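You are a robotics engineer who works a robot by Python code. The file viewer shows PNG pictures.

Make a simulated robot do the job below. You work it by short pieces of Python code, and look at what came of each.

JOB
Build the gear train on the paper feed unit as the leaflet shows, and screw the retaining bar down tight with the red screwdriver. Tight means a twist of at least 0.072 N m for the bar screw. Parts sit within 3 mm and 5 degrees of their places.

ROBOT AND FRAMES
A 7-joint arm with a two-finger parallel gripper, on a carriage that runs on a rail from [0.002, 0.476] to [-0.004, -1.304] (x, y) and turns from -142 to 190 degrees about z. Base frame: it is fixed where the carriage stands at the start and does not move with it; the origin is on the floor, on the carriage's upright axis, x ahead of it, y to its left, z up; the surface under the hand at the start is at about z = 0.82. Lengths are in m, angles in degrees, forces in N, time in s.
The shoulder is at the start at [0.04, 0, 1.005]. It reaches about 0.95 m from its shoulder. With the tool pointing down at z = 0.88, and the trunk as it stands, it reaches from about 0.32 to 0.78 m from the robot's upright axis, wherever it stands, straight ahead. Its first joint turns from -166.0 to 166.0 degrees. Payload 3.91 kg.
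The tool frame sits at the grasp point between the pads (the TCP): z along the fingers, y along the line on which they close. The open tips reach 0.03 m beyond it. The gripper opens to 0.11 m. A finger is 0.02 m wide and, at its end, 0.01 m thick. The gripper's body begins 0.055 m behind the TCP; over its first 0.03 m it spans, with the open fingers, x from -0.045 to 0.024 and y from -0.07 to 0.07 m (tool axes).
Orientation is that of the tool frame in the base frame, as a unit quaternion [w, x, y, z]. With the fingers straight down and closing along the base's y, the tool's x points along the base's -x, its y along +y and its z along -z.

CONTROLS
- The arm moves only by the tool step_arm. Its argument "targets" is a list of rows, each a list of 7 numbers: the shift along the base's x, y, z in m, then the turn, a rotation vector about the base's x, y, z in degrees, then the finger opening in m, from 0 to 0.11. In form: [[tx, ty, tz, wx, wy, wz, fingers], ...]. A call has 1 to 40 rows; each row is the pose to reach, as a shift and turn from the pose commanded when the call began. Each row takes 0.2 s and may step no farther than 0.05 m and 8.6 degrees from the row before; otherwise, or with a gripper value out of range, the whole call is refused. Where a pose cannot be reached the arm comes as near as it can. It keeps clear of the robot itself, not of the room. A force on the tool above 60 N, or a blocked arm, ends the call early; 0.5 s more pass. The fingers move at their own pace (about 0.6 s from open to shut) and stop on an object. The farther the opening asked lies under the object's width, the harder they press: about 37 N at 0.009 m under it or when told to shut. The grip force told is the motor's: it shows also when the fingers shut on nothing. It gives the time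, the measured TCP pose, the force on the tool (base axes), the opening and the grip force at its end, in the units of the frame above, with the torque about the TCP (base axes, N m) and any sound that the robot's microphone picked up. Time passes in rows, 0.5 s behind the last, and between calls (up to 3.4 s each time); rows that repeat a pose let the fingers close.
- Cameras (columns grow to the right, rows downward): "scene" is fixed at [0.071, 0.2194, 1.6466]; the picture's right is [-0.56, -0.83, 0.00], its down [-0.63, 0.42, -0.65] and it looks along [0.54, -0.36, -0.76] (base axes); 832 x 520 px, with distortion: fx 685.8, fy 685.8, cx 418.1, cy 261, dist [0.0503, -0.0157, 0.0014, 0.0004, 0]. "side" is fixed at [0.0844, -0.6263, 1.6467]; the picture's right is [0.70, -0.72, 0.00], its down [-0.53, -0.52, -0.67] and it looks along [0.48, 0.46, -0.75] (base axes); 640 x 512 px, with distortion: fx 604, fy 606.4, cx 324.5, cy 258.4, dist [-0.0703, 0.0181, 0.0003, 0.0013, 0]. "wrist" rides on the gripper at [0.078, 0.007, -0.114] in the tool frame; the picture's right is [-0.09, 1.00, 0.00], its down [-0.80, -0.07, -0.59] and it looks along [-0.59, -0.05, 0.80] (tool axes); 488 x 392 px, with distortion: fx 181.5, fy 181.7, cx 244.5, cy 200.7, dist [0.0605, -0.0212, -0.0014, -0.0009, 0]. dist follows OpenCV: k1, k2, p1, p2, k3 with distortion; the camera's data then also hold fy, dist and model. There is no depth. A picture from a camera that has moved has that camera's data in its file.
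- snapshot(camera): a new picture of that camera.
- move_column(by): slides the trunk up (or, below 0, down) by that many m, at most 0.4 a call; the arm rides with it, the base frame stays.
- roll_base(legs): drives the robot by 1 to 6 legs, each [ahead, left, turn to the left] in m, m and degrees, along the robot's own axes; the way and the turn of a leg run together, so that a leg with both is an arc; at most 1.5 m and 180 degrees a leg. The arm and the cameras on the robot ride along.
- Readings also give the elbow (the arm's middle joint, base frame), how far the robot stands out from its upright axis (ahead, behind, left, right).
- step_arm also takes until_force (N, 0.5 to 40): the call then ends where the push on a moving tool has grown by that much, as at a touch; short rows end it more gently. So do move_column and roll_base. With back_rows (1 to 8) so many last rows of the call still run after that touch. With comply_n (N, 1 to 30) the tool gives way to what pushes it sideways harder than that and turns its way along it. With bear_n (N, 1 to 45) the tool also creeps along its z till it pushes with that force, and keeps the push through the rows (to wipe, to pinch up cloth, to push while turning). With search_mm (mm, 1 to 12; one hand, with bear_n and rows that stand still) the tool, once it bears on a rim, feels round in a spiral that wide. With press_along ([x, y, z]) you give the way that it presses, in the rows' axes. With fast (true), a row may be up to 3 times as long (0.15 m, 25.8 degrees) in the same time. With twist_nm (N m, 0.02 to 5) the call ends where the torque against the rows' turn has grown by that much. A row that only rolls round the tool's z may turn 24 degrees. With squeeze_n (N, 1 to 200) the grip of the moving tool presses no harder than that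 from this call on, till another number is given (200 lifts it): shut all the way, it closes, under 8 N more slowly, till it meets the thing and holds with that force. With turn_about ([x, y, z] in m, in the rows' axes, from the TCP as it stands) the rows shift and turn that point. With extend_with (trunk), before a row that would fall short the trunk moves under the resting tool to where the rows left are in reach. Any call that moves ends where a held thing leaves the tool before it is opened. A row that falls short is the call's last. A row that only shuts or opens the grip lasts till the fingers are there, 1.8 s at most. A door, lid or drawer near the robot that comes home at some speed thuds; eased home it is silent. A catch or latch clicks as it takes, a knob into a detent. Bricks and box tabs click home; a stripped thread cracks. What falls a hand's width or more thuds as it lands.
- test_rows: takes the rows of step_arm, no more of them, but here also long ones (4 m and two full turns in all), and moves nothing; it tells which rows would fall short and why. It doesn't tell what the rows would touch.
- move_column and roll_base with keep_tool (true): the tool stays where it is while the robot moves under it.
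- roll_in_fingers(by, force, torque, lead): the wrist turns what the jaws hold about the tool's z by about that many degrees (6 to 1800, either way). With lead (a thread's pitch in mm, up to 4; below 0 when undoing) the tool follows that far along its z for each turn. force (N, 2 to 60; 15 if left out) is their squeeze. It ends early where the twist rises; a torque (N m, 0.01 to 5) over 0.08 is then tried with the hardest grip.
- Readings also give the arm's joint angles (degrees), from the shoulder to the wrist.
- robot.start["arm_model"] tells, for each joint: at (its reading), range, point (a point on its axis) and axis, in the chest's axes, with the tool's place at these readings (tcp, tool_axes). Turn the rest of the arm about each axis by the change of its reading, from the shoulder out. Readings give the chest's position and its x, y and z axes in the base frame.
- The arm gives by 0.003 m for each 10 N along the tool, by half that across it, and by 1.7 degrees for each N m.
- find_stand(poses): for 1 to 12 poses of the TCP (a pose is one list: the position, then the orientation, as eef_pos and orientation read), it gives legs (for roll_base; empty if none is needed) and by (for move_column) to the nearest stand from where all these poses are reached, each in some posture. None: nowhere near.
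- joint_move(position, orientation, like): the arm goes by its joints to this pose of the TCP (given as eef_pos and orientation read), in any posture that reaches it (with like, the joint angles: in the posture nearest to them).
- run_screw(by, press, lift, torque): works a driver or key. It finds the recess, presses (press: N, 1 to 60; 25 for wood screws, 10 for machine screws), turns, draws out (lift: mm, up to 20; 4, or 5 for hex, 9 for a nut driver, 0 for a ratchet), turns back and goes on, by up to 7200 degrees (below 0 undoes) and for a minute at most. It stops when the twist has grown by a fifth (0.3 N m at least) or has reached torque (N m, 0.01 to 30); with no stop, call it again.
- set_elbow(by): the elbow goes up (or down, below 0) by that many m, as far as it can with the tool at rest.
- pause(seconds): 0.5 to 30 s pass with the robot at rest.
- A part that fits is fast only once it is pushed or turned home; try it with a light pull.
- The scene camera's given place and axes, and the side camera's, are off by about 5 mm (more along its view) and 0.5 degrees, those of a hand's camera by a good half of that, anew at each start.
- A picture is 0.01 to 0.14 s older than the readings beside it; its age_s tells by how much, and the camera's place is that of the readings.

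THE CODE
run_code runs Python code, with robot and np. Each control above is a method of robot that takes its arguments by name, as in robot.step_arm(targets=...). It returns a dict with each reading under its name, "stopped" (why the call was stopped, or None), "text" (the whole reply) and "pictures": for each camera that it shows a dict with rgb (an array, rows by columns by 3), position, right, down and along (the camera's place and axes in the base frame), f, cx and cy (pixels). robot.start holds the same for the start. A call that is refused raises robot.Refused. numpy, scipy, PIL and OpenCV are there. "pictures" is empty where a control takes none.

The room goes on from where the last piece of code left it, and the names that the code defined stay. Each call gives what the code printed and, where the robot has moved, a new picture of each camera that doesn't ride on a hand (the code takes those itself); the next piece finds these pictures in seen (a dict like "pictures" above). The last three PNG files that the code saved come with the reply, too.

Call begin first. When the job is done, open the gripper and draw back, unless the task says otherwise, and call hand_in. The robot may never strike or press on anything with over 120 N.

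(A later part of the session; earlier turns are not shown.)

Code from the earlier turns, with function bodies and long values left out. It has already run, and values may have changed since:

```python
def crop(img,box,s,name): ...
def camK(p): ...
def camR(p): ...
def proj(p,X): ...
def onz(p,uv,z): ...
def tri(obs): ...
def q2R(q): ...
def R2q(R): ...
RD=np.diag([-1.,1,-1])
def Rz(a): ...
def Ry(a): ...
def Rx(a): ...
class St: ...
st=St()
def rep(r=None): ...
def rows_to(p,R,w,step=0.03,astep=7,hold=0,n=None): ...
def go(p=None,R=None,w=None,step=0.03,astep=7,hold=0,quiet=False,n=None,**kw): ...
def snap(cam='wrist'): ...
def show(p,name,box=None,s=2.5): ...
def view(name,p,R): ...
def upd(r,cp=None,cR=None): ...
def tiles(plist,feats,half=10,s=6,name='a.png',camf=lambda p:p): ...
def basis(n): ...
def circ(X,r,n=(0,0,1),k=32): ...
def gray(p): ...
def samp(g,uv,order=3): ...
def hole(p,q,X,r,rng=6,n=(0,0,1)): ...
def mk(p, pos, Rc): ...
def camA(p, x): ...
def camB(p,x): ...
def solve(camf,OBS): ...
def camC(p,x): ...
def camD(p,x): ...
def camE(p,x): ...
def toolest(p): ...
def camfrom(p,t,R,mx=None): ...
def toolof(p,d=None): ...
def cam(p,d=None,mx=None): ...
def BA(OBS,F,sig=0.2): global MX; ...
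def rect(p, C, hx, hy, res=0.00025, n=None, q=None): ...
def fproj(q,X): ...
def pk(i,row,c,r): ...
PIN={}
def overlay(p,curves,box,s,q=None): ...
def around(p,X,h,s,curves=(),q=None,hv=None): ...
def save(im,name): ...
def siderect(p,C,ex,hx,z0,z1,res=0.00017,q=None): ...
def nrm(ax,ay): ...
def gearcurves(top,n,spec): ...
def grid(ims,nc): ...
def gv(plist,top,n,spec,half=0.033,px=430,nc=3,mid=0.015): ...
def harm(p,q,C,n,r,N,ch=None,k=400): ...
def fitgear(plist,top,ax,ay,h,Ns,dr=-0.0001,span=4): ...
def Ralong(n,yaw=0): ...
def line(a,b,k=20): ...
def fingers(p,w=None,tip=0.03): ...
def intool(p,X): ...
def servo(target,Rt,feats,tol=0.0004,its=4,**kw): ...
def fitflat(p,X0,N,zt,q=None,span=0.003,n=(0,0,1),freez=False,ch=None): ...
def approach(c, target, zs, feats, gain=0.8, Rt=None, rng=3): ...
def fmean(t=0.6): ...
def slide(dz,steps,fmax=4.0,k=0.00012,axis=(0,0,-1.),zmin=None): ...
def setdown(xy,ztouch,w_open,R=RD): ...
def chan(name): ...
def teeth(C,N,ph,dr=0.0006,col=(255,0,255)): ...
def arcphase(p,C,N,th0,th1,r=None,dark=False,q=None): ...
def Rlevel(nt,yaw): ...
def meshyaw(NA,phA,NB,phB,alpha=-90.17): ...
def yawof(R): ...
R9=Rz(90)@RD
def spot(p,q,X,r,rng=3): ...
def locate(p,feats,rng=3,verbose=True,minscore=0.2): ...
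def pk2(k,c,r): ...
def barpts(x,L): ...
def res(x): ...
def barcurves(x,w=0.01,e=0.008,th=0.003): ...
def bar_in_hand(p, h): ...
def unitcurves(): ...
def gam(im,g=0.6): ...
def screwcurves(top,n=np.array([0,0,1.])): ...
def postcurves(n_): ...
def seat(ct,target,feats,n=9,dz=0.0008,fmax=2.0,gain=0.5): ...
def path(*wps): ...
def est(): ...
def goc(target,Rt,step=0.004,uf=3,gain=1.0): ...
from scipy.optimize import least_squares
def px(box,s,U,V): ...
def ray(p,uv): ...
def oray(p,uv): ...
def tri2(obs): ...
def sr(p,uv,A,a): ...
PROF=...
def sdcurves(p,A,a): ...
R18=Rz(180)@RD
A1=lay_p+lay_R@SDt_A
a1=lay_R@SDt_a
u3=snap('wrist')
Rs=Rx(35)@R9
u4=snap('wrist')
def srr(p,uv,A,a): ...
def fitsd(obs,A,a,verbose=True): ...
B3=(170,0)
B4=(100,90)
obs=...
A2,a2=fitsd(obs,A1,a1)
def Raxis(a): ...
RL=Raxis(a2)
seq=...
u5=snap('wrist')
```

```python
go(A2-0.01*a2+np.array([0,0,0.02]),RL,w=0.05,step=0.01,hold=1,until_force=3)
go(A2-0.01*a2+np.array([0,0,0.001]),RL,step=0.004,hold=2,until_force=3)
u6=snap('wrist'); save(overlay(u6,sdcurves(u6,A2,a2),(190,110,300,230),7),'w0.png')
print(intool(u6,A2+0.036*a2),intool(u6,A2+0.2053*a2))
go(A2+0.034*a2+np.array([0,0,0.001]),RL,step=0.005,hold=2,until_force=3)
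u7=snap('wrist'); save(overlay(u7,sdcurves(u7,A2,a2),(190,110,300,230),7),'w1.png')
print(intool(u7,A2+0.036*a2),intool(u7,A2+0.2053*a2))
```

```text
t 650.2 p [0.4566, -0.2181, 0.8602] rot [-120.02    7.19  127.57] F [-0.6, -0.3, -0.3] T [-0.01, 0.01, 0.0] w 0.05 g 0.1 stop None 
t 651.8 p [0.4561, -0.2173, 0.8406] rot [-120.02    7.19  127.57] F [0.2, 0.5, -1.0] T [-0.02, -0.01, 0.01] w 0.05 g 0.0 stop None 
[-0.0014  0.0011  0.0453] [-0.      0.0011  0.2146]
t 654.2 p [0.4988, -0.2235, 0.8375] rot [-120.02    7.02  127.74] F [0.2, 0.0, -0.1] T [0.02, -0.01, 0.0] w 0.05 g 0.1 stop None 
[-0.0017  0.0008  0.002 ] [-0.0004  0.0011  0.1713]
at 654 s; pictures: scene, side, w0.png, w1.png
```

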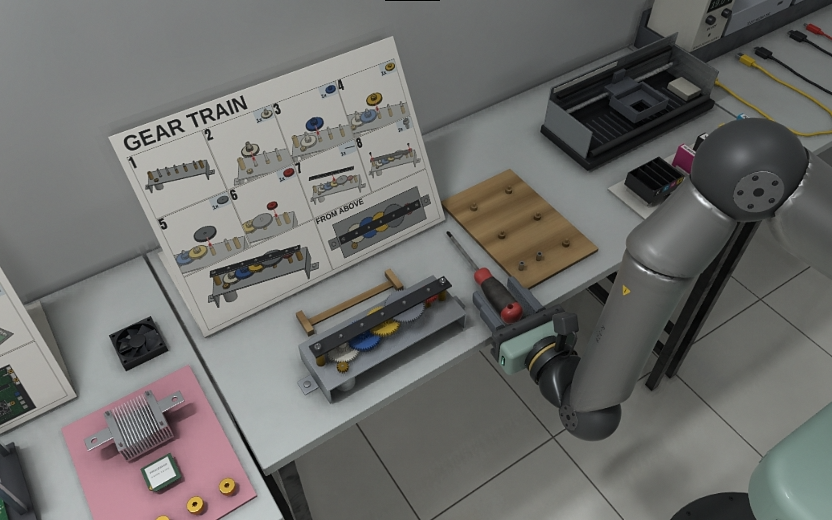

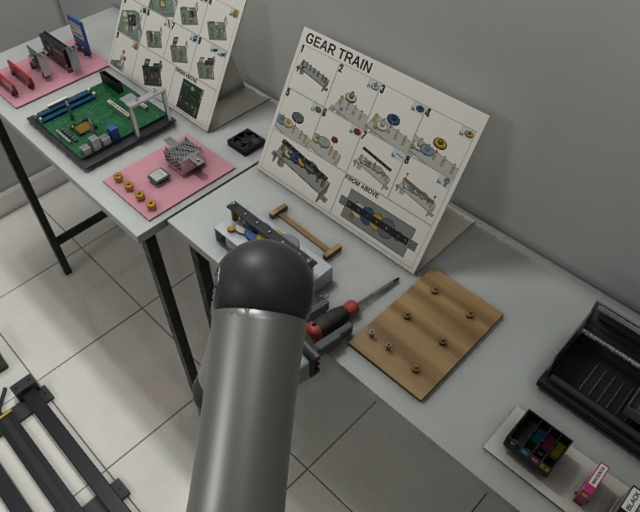

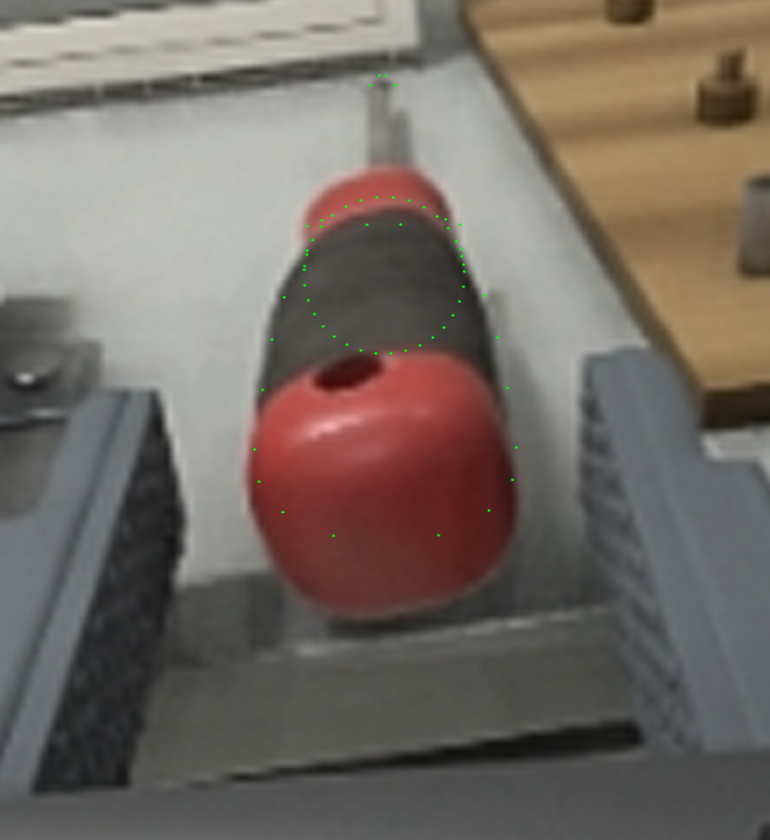

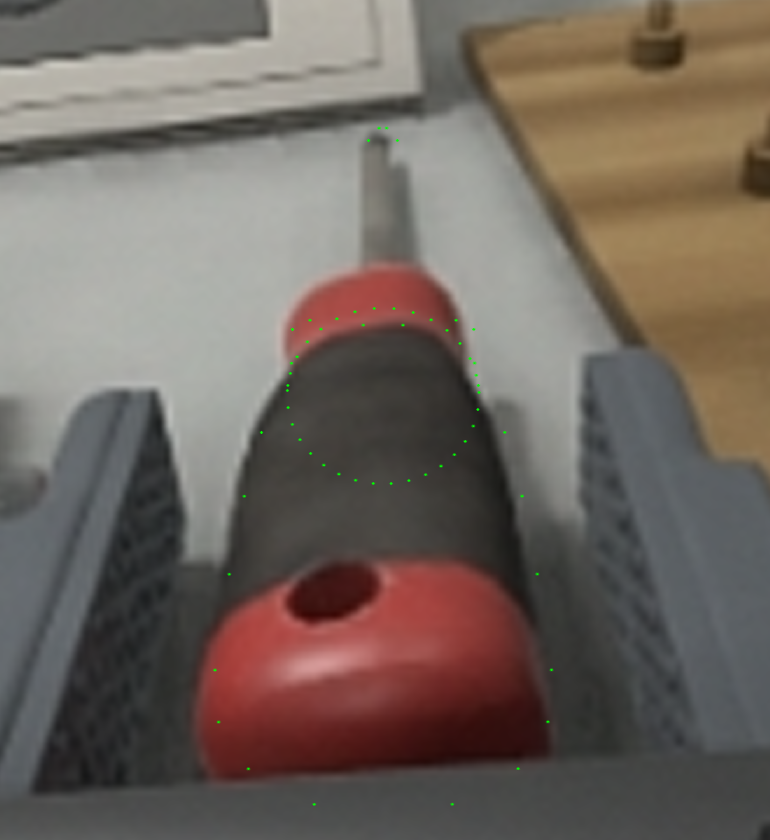

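```python
go(st.cp+np.array([0,0,-0.002]),RL,step=0.0007,hold=2,until_force=3)
go(w=0.0,hold=8,squeeze_n=12)
print(st.last.get('mean force'),st.last['wrist_torque'])
u8=snap('wrist')
def toolsd(p,s0=0.034):
    t,R=toolof(p)[:2]; return sdcurves(p,t-s0*R[:,2],R[:,2])
save(overlay(u8,toolsd(u8),(215,115,275,195),12),'w1.png')
```

```text
t 655.4 p [0.4995, -0.224, 0.8348] rot [-120.02    7.02  127.74] F [-0.2, 0.4, 0.2] T [0.0, -0.01, -0.02] w 0.05 g 0.0 stop None 
t 658.6 p [0.4995, -0.224, 0.8347] rot [-120.02    7.02  127.74] F [-0.2, -0.5, -0.3] T [0.02, 0.04, -0.01] w 0.0336 g 11.3 stop None 
[-0.13, 0.09, -0.05] [0.02, 0.04, -0.01]
at 659 s; pictures: scene, side, w1.png
```

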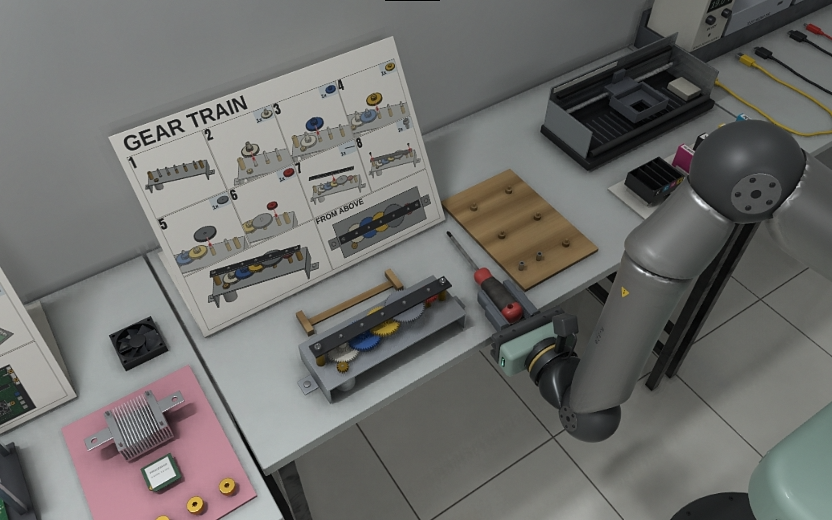

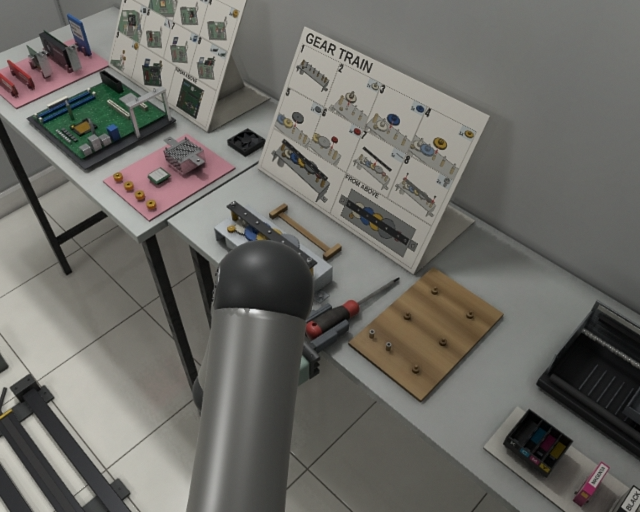

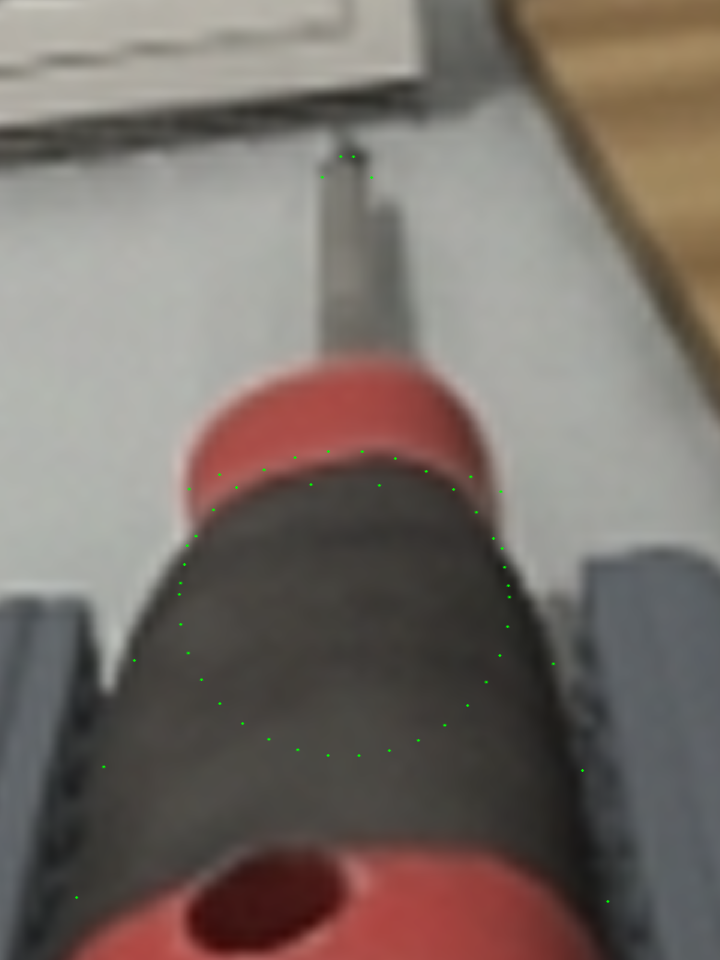

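```python
go(w=0.0,hold=6,squeeze_n=200)
print(st.last.get('mean force'),st.last['wrist_torque'])
grip2_p,grip2_R=st.p.copy(),st.R.copy(); grip2_cp=st.cp.copy()
u9=snap('wrist'); save(overlay(u9,toolsd(u9),(215,115,275,195),12),'w0.png')
go(st.cp+np.array([0,0,0.02]),step=0.004,hold=3)
print(st.last.get('mean force'),st.last['wrist_torque'])
u10=snap('wrist'); save(overlay(u10,toolsd(u10),(215,115,275,195),12),'w1.png')
```

```text
t 660.1 p [0.4995, -0.224, 0.8347] rot [-120.1     7.02  127.65] F [-0.3, 0.3, -0.3] T [-0.01, 0.01, 0.06] w 0.0327 g 35.7 stop None 
[0.07, -0.02, 0.2] [-0.01, 0.01, 0.06]
t 661.8 p [0.4993, -0.2233, 0.8543] rot [-119.92    7.02  127.82] F [-0.1, -1.0, -0.7] T [-0.01, 0.01, 0.01] w 0.0327 g 35.9 stop None 
[-0.06, 0.24, -0.71] [-0.01, 0.01, 0.01]
at 662 s; pictures: scene, side, w0.png, w1.png
```

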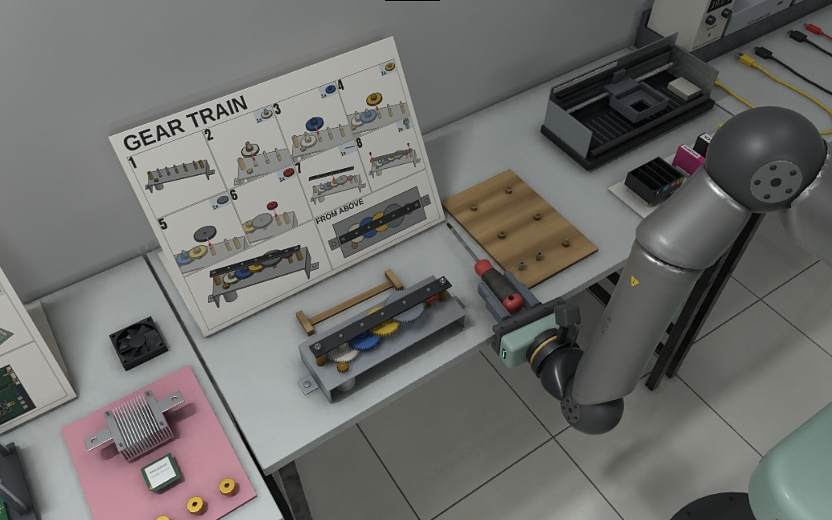

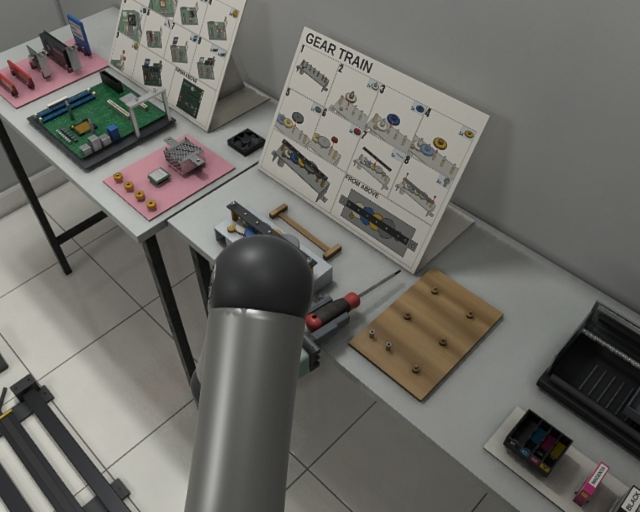

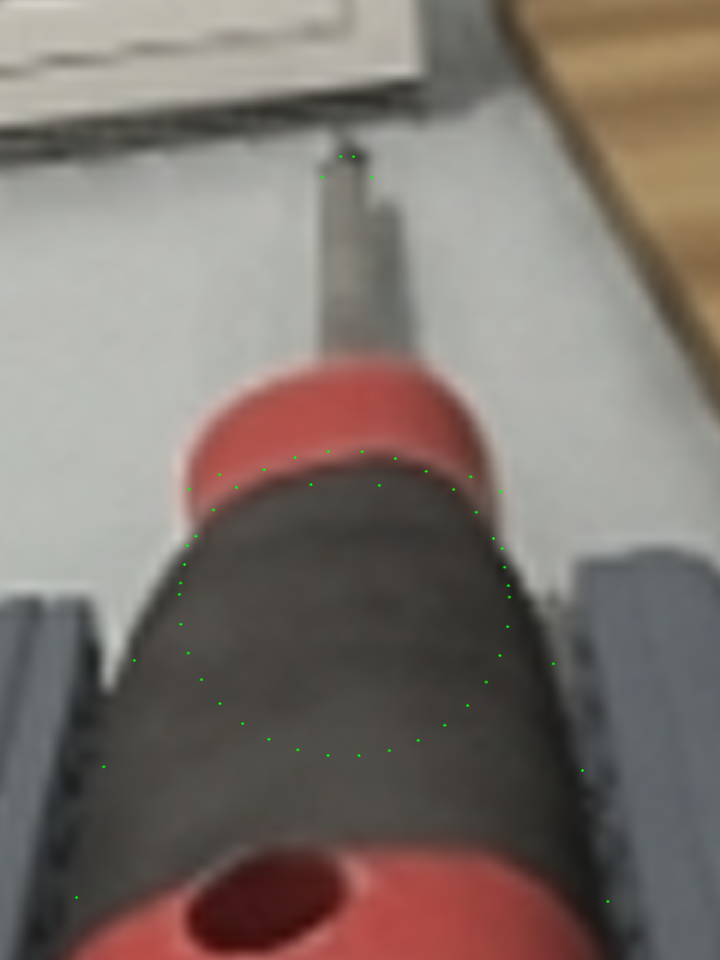

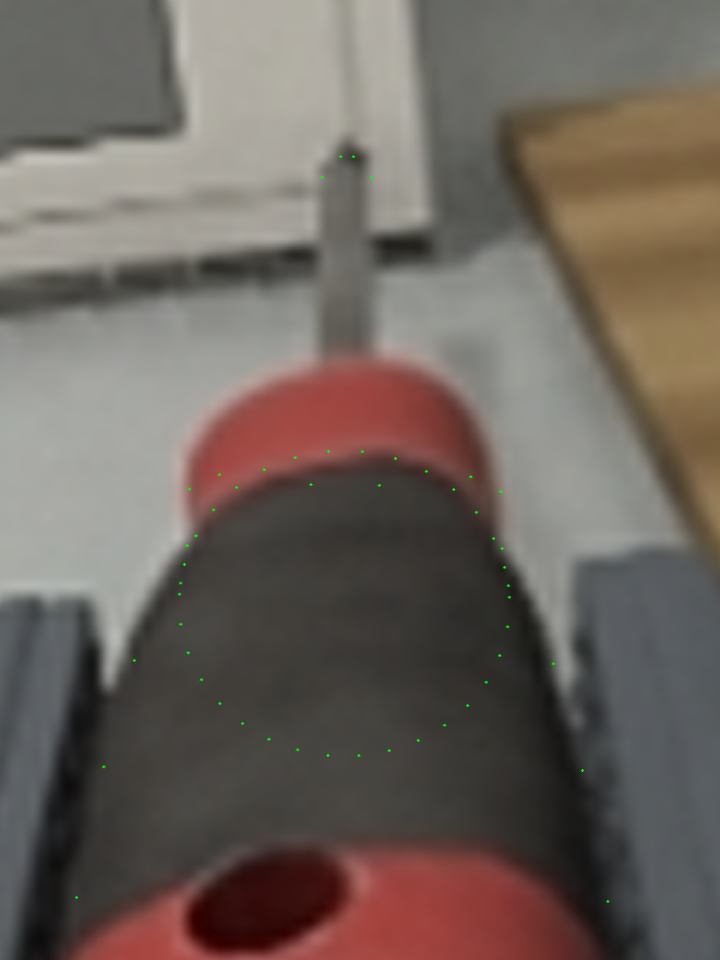

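```python
LT=0.1713
def tp(tip,R): return np.array(tip)-LT*R[:,2]
seq=[(st.cp+np.array([0,0,0.10]),RL)]
for ph,tip in ((70,(0.66,-0.26,0.955)),(50,(0.63,-0.27,0.96)),(25,(0.59,-0.28,0.96)),(0,(0.55,-0.28,0.96))):
    R=Ry(-ph)@R18; seq.append((tp(tip,R),R))
seq.append((tp((0.55,-0.28,0.96),R9),R9)); seq.append((tp((0.55,-0.28,0.96),RD),RD))
print(robot.test_rows(targets=path(*seq))['text'][:600])
for p_,R_ in seq:
    go(p_,R_,step=0.02,astep=6); print(st.last['joint angles'])
```

```text
every row is in reach
t 663.3 p [0.4985, -0.2226, 0.9563] rot [-120.39    6.84  127.24] F [-0.2, 0.2, -0.9] T [0.01, 0.04, -0.01] w 0.0327 g 35.0 stop None 
[-31.7, 38.6, 23.9, 123.3, -124.3, 87.6, -25.1]
t 664.5 p [0.5007, -0.2585, 1.0114] rot [-102.71    0.    147.68] F [-0.1, 0.2, -0.4] T [0.02, 0.04, 0.01] w 0.0327 g 35.8 stop None 
[-20.3, 18.5, 28.1, 128.7, -118.0, 55.8, -37.2]
t 665.8 p [0.4998, -0.2696, 1.0701] rot [  75.93   -0.   -163.2 ] F [-0.1, -0.1, -1.2] T [0.02, 0.04, 0.03] w 0.0327 g 35.4 stop None 
[-13.9, 8.0, 28.9, 117.9, -72.5, 35.9, -83.8]
t 667.2 p [0.5172, -0.2796, 1.1155] rot [-38.87  -0.18 175.64] F [-0.3, -0.5, -1.1] T [0.02, 0.0, 0.01] w 0.0327 g 35.9 stop None 
[-3.4, 13.0, 34.5, 95.9, -26.5, 55.2, -132.5]
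t 668.7 p [0.5509, -0.28, 1.1299] rot [  -0.72   -0.   -179.88] F [0.1, -0.7, -0.3] T [-0.01, 0.0, 0.01] w 0.0327 g 35.4 stop None 
[-4.8, 30.7, 35.7, 66.8, -17.2, 87.8, -143.0]
t 672.0 p [0.5506, -0.2784, 1.1312] rot [ 0.13 -0.13 90.16] F [0.7, 0.2, -0.2] T [0.01, -0.03, -0.03] w 0.0327 g 36.2 stop None 
[-14.7, 28.2, 18.7, 66.7, -8.6, 86.4, -58.5]
t 675.4 p [0.5509, -0.2792, 1.1314] rot [ 0.   -0.11 -0.23] F [-0.7, 0.0, -1.0] T [-0.06, -0.01, 0.0] w 0.0327 g 35.1 stop None 
[-24.6, 27.2, 2.6, 67.1, -1.3, 85.6, 26.8]
at 675 s; pictures: scene, side
```

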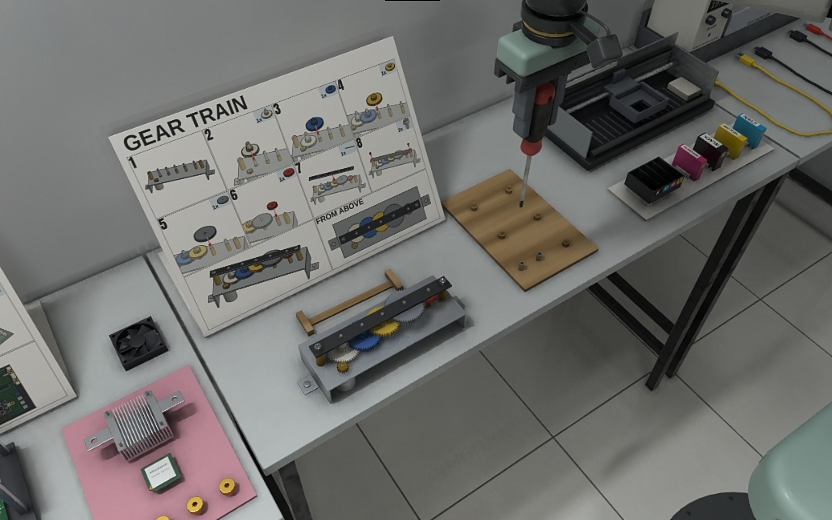

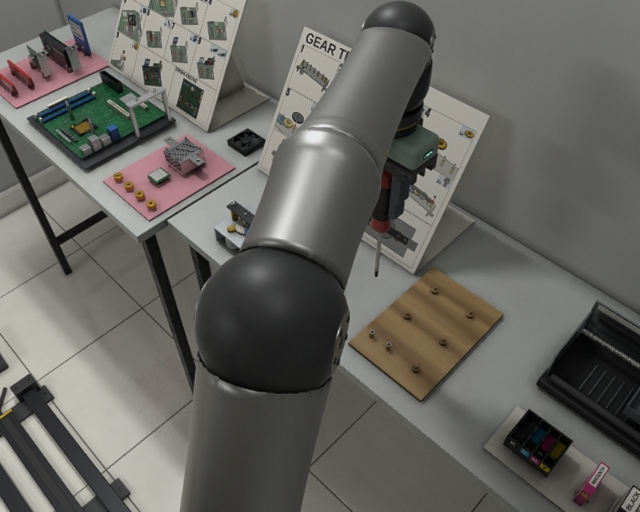

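```python
r=robot.roll_base(legs=[[0,0.42,0]],keep_tool=True); upd(r); rep(r); print(r['robot x, y, heading'],r['joint angles'])
SR=np.array([0.5446,-0.1435,0.8969]); SL=np.array([0.5452,0.0535,0.8969])
go(tp(SR+[0,0,0.06],RD),RD,step=0.02,hold=1)
go(tp(SR+[0,0,0.015],RD),RD,step=0.008,hold=3,until_force=3)
print(st.last['joint angles'],st.last["joints allow a turn about the tool's z of"])
s1=snap('wrist')
def pinmarks(): return [circ(np.array([PIN[k][0],PIN[k][1],0.893]),0.002,k=8) for k in PIN]
print(PIN)
save(overlay(s1,toolsd(s1)+[circ(SR-[0,0,0.002],0.0045,k=12)]+pinmarks(),(215,100,295,160),14),'w0.png')
show(s1,'w1.png',(0,0,488,392),2)
```

```text
t 684.1 p [0.552, -0.2853, 1.131] rot [-0.11 -0.11  0.11] F [-0.6, 0.7, -1.2] T [0.02, 0.01, 0.01] w 0.0327 g 35.7 stop None 
[-0.0029, -0.1142, -0.1] [12.1, 22.1, -8.8, 75.2, 3.3, 82.8, -21.0]
t 686.1 p [0.545, -0.1456, 1.129] rot [-0.11 -0.11  0.11] F [0.1, -0.2, -0.1] T [0.0, 0.02, 0.02] w 0.0327 g 35.5 stop None 
t 688.7 p [0.5438, -0.1435, 1.0822] rot [-0.11 -0.11  0.11] F [0.5, 0.6, -1.5] T [0.0, 0.0, -0.02] w 0.0327 g 35.4 stop None 
[-0.3, 17.3, -4.4, 89.6, 1.3, 73.0, -4.6] [220.0, -180.0]
{1: array([0.5451, 0.0194, 0.8927]), 2: array([ 0.545 , -0.0126,  0.8927]), 3: array([ 0.5449, -0.0446,  0.8927]), 4: array([ 0.5448, -0.0796,  0.8927]), 5: array([ 0.5447, -0.1196,  0.8927])}
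at 689 s; pictures: scene, side, w0.png, w1.png
```

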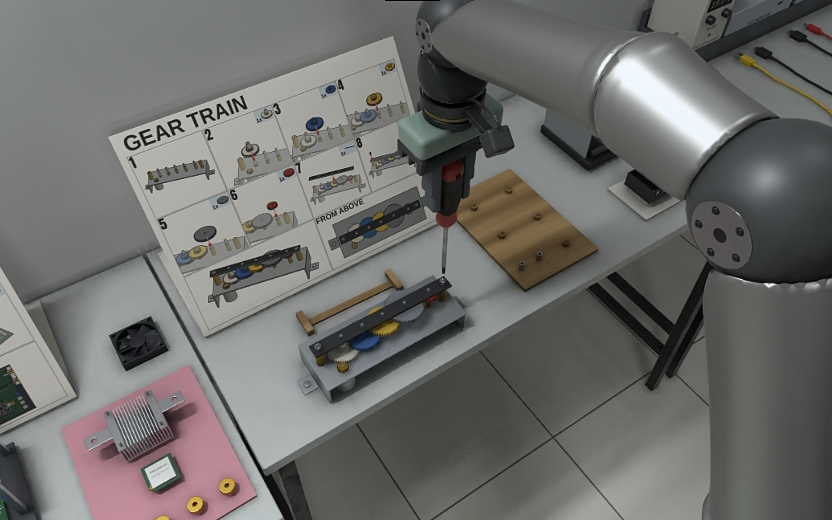

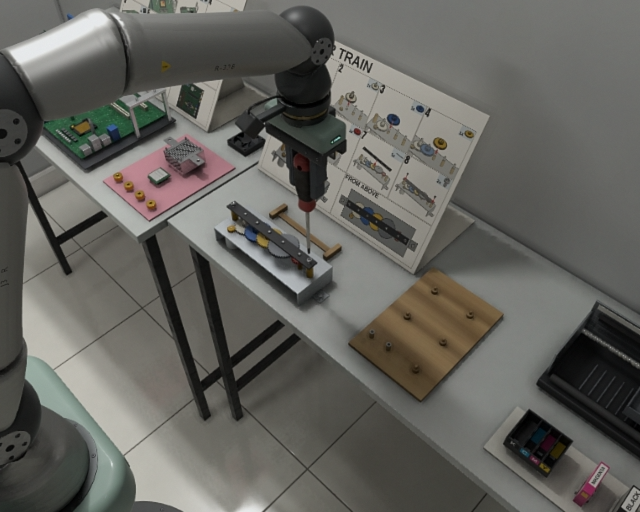

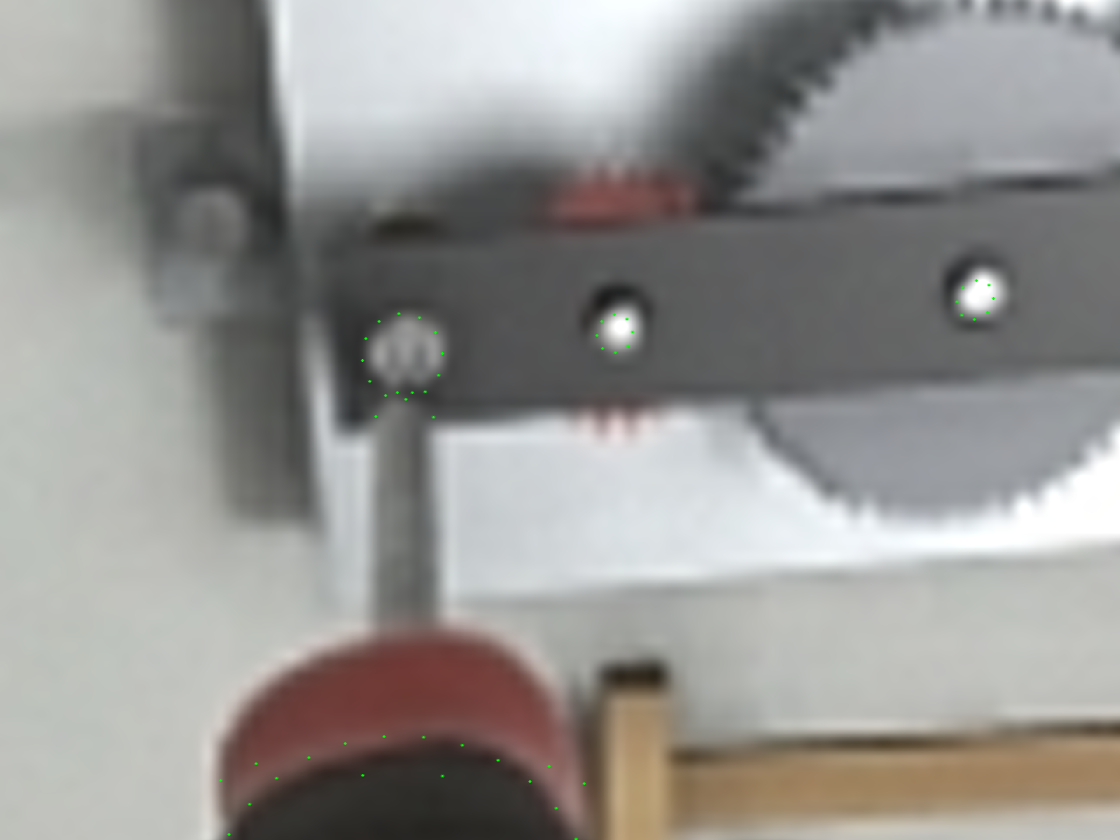

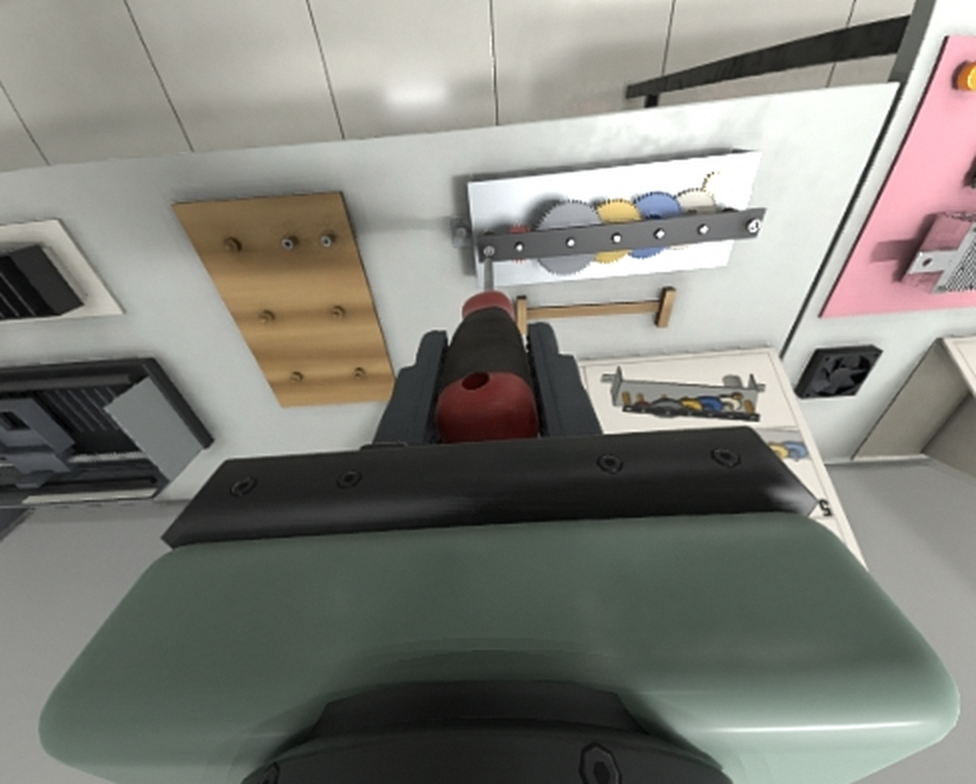

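```python
from PIL import Image
views={}
for yw in (90,0,-90):
    R=Rz(yw)@RD
    go(tp(SR+[0,0,0.015],R),R,astep=8,hold=3)
    views[yw]=(snap('wrist'),snap('scene'),snap('side'),st.p.copy(),st.R.copy())
def tile(ims,nc):
    ims=[np.array(i) for i in ims]; h=max(i.shape[0] for i in ims); w=max(i.shape[1] for i in ims)
    nr=(len(ims)+nc-1)//nc; T=np.zeros((nr*h,nc*w,3),np.uint8)
    for k,i in enumerate(ims): T[(k//nc)*h:(k//nc)*h+i.shape[0],(k%nc)*w:(k%nc)*w+i.shape[1]]=i[...,:3]
    return T
ims=[]
for j,box in ((1,(430,240,460,295)),(2,(294,220,324,275))):
    for yw in (90,0,-90):
        v=views[yw]; t,R=v[3],v[4]
        ims.append(overlay(v[j],[line(t+0.14*R[:,2],t+LT*R[:,2],8),circ(SR-[0,0,0.002],0.0045,k=12)],box,10,v[j]))
Image.fromarray(tile(ims,3)).save('w0.png')
ims=[overlay(views[yw][0],toolsd(views[yw][0])+[circ(SR-[0,0,0.002],0.0045,k=12)]+pinmarks(),(229,105,259,150),14) for yw in (90,0,-90)]
Image.fromarray(tile(ims,3)).save('w1.png')
for yw in views: print(yw, views[yw][3]+LT*views[yw][4][:,2])
```

```text
t 691.8 p [0.5435, -0.1436, 1.0824] rot [ 0.13  0.13 90.16] F [0.9, 0.8, -1.2] T [-0.01, 0.03, 0.0] w 0.0327 g 35.6 stop None 
t 694.9 p [0.5436, -0.1429, 1.0825] rot [ 0.   -0.11  0.  ] F [0.6, -0.5, -0.9] T [0.0, 0.02, -0.02] w 0.0327 g 35.3 stop None 
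t 698.0 p [0.5434, -0.1444, 1.0823] rot [ -0.25  -0.   -90.08] F [0.5, -0.5, -0.5] T [0.0, -0.01, 0.02] w 0.0327 g 35.2 stop None 
90 [ 0.543  -0.1436  0.9111]
0 [ 0.5439 -0.1429  0.9112]
-90 [ 0.5429 -0.1449  0.911 ]
at 698 s; pictures: scene, side, w0.png, w1.png
```

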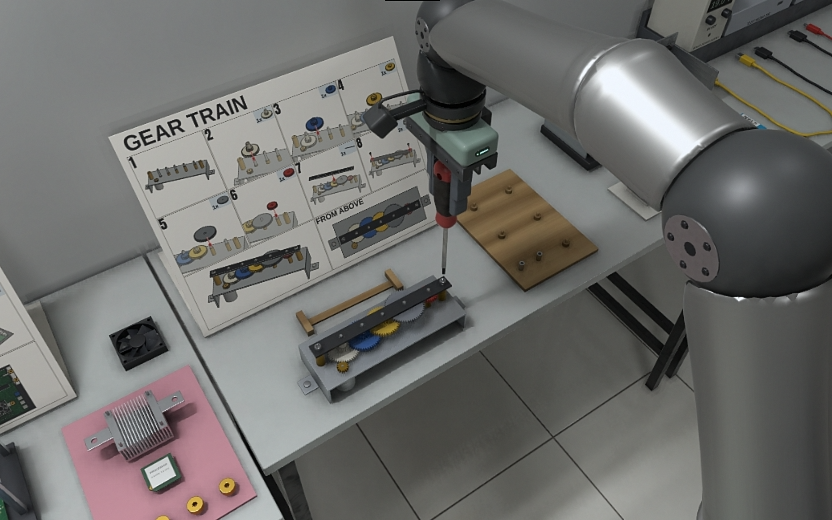

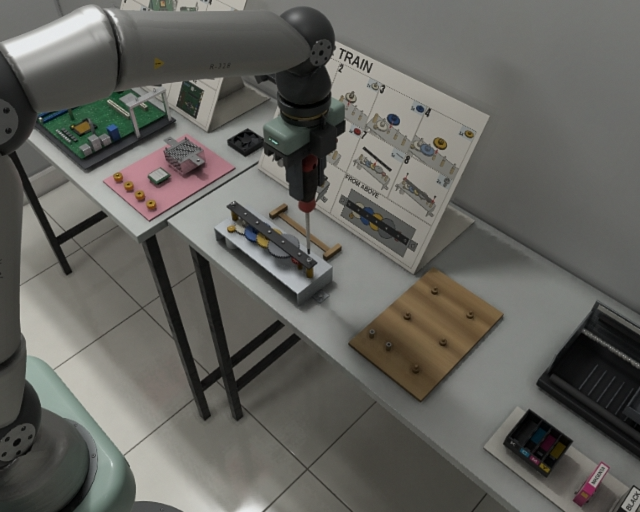

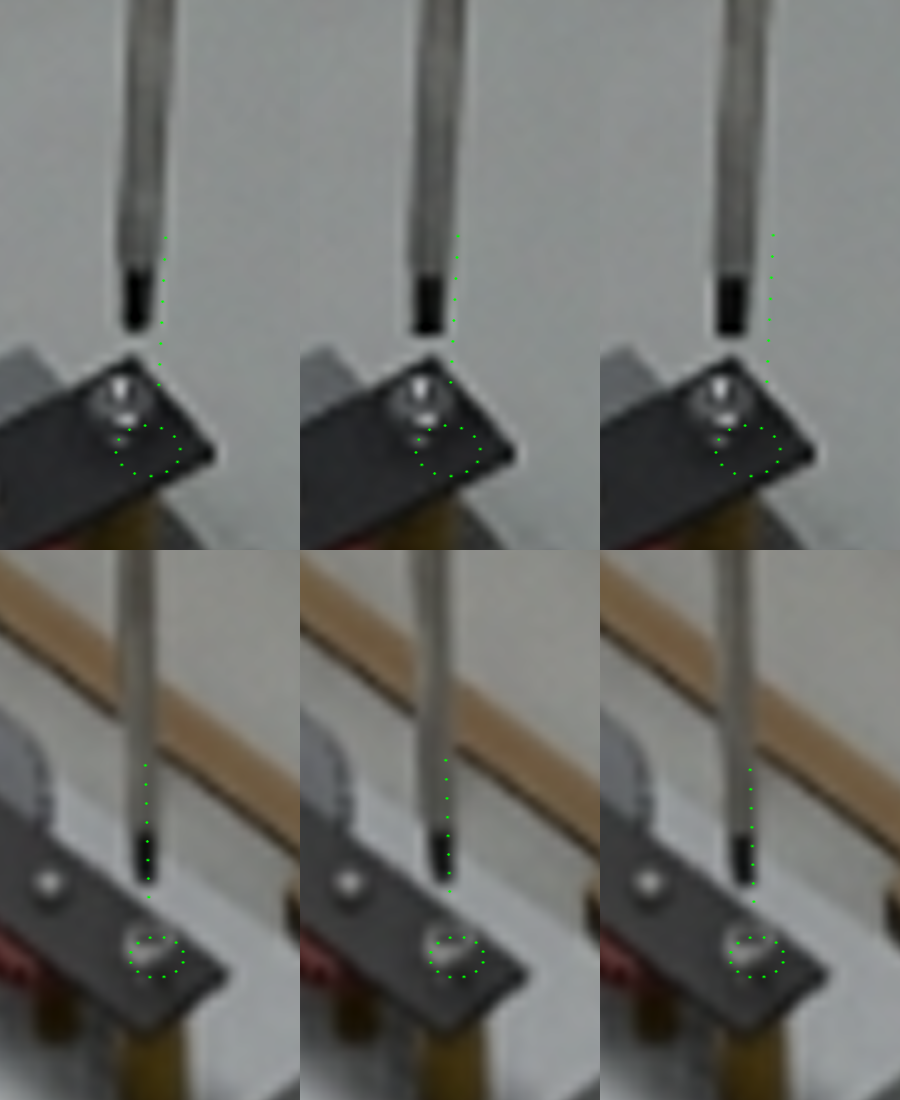

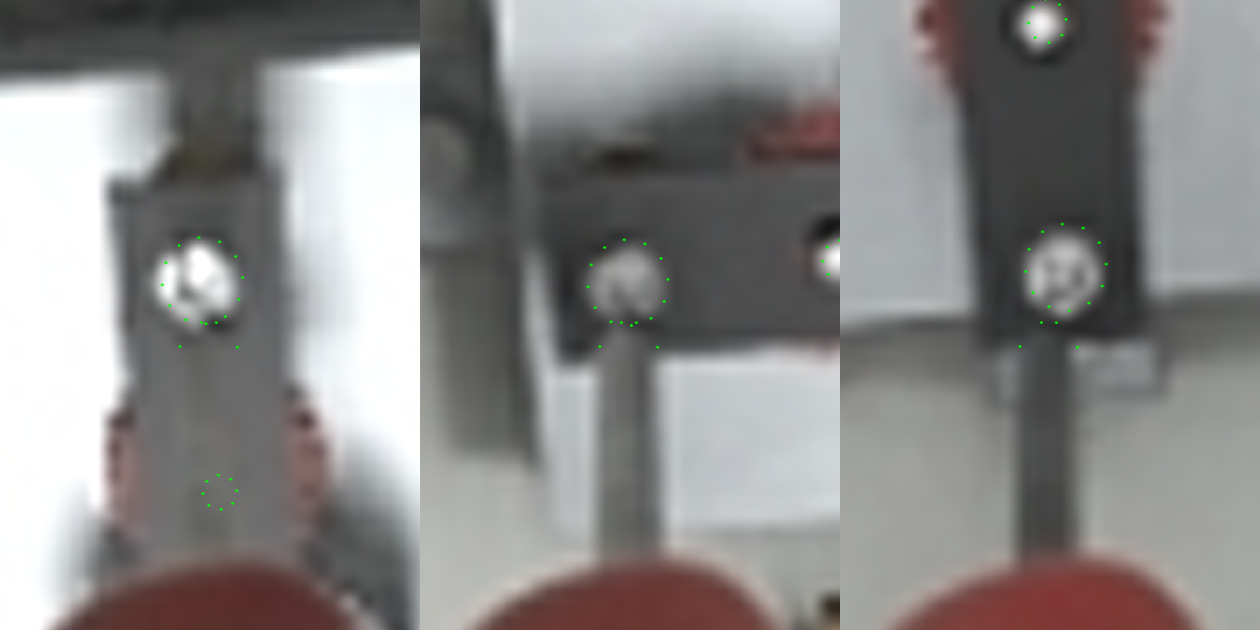

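```python
TT=np.array([0.0008,0,LT])
def tipnow(): return st.p+st.R@TT
def tipto(target,R=RD,n=3,tol=0.0005):
    go(np.array(target)-R@TT,R,step=0.005,astep=8,hold=2,quiet=True)
    for i in range(n):
        e=np.array(target)-tipnow()
        if np.linalg.norm(e[:2])<tol and abs(e[2])<0.001: break
        go(st.cp+0.8*e,hold=2,quiet=True,until_force=3)
    print('tip',tipnow(),'err mm',np.round((tipnow()-target)*1000,2),'F',st.last['force'])
go(tp(SR+[0,0,0.015],RD),RD,astep=8,hold=1)
tipto(SR+[0,0,0.0055])
s2=snap('wrist'); save(overlay(s2,toolsd(s2)+[circ(SR-[0,0,0.002],0.0045,k=12)]+pinmarks(),(225,105,275,150),14),'w0.png')
```

```text
t 700.8 p [0.5431, -0.1435, 1.0844] rot [-0.23  0.    0.11] F [-0.3, 0.7, -1.2] T [0.02, -0.01, 0.01] w 0.0327 g 35.2 stop None 
tip [ 0.5436 -0.1437  0.9024] err mm [-1.   -0.19  0.  ] F [-0.2, 0.7, -1.3]
at 704 s; pictures: scene, side, w0.png
```

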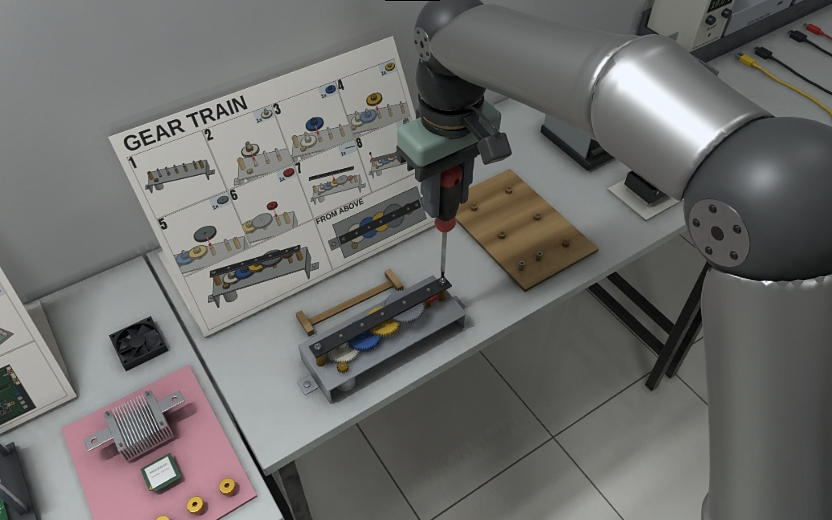

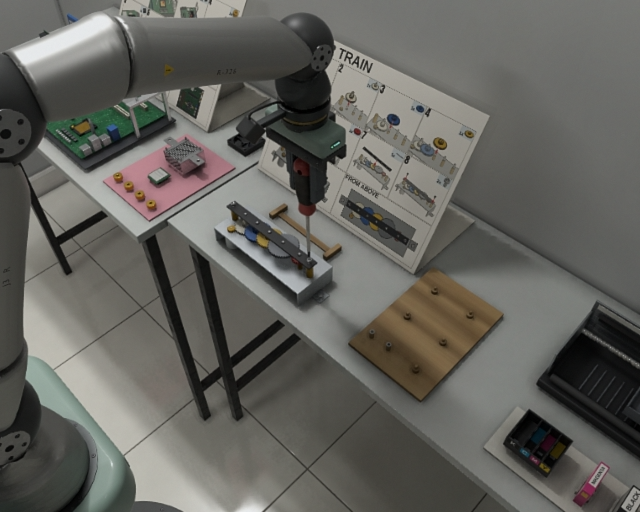

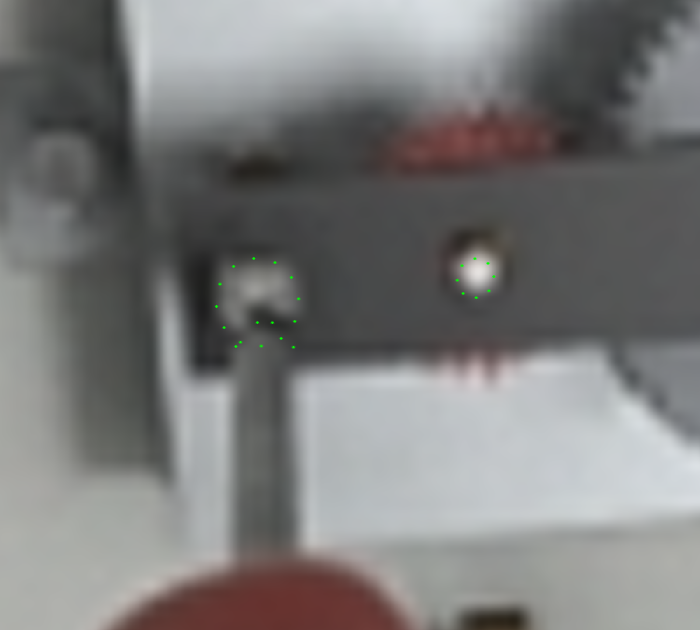

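```python
go(st.cp+np.array([0.0006,0,0]),hold=2); print(tipnow()-SR)
r=robot.run_screw(by=2520,press=10,lift=4,torque=0.12); upd(r); print(r['text'])
print(tipnow())
s3=snap('wrist'); save(overlay(s3,toolsd(s3)+[circ(SR-[0,0,0.002],0.0045,k=12)]+pinmarks(),(215,100,275,160),14),'w0.png')
```

```text
t 704.8 p [0.5443, -0.143, 1.0737] rot [-0.23  0.    0.  ] F [-0.4, -0.4, -0.6] T [-0.02, 0.02, -0.01] w 0.0327 g 35.4 stop None 
[-0.0011 -0.0002  0.0055]
time: 760.7
eef_pos: [0.5441, -0.1434, 1.0697]
orientation: [-0.002, 0.961, 0.276, -0.003]
force: [-0.4, -0.2, -0.6]
wrist_torque: [0.04, 0.0, 0.04]
width: 0.0327
grip_force: 35.2
joint angles: [-17.4, 19.5, -26.5, 91.0, 9.0, 72.0, 137.1]
elbow: [0.1948, -0.0867, 1.3508]
trunk travel left (down, up): [-0.45, 0.14]
robot x, y, heading: [-0.0029, -0.1143, -0.1]
stands out: [0.64, 0.209, 0.801, 1.399]
chest position: [-0.0001, -0.1142, 1.0042]
chest axes: [[1.0, -0.0029, 0.0001], [0.0029, 1.0, 0.0], [-0.0001, 0.0, 1.0]]
turned: 443.0
[ 0.5436 -0.1426  0.8984]
at 761 s; pictures: scene, side, w0.png
```

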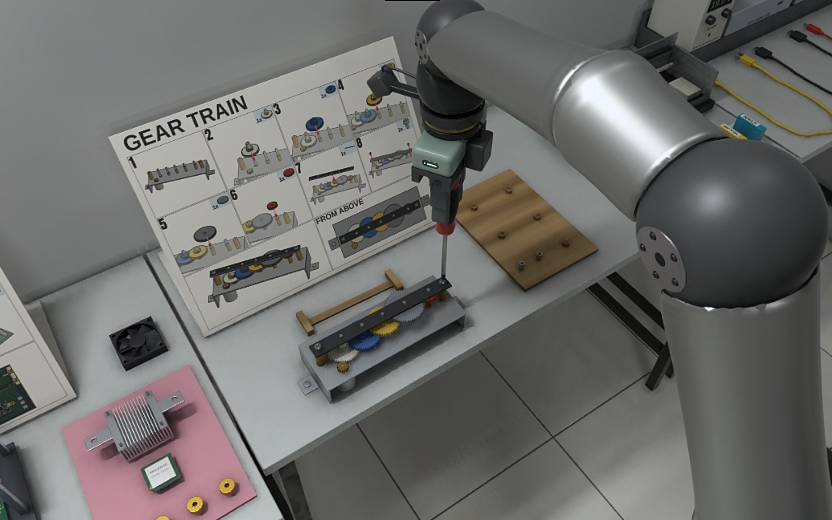

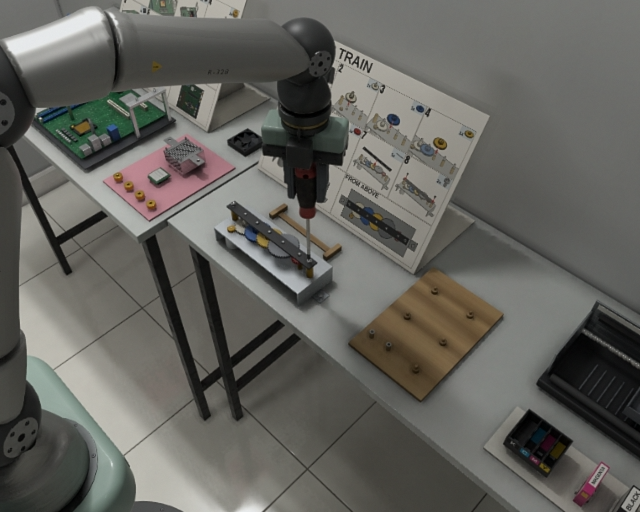

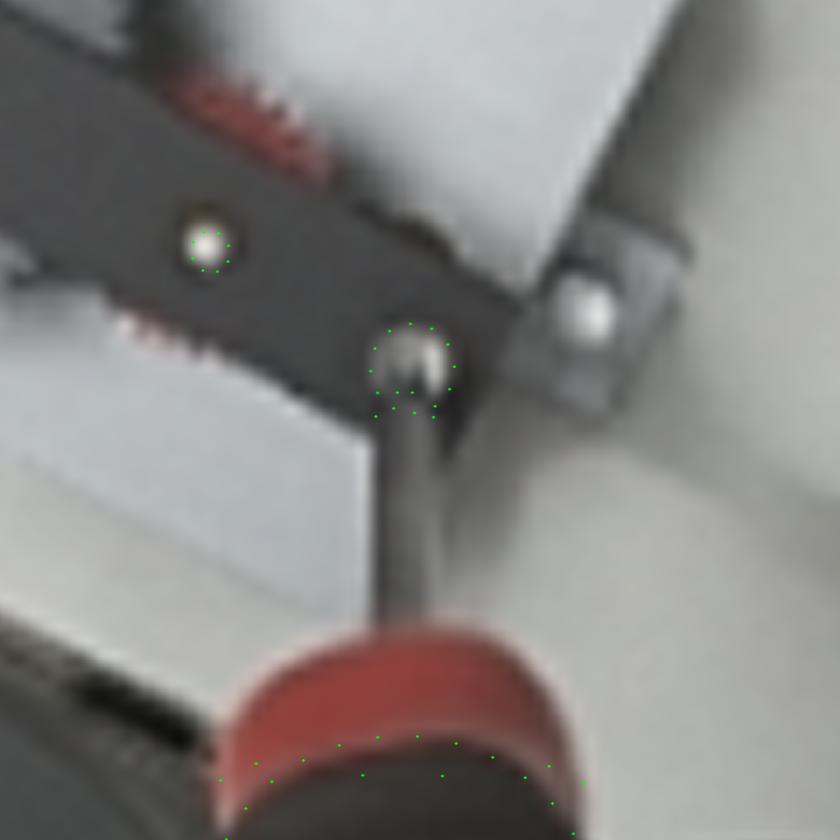

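```python
r=robot.run_screw(by=2520,press=10,lift=4,torque=0.12); upd(r); print(r['text'])
print(tipnow())
s3=snap('wrist'); save(overlay(s3,toolsd(s3)+[circ(SR-[0,0,0.003],0.0045,k=12)]+pinmarks(),(215,100,275,160),12),'w0.png')
```

```text
time: 806.6
eef_pos: [0.5437, -0.144, 1.0615]
orientation: [0.006, -0.457, 0.889, -0.001]
force: [-0.8, -0.1, 0.5]
wrist_torque: [0.04, 0.06, 0.02]
width: 0.0327
grip_force: 35.0
joint angles: [7.0, 17.7, 4.8, 92.4, -1.2, 69.3, -56.6]
elbow: [0.1916, -0.1292, 1.3574]
trunk travel left (down, up): [-0.45, 0.14]
robot x, y, heading: [-0.0029, -0.1143, -0.1]
stands out: [0.603, 0.209, 0.801, 1.399]
chest position: [-0.0, -0.1142, 1.004]
chest axes: [[1.0, -0.0029, 0.0001], [0.0029, 1.0, 0.0], [-0.0001, 0.0, 1.0]]
turned: 886.0
stopped: the twist has grown
[ 0.5452 -0.144   0.8902]
at 807 s; pictures: scene, side, w0.png
```

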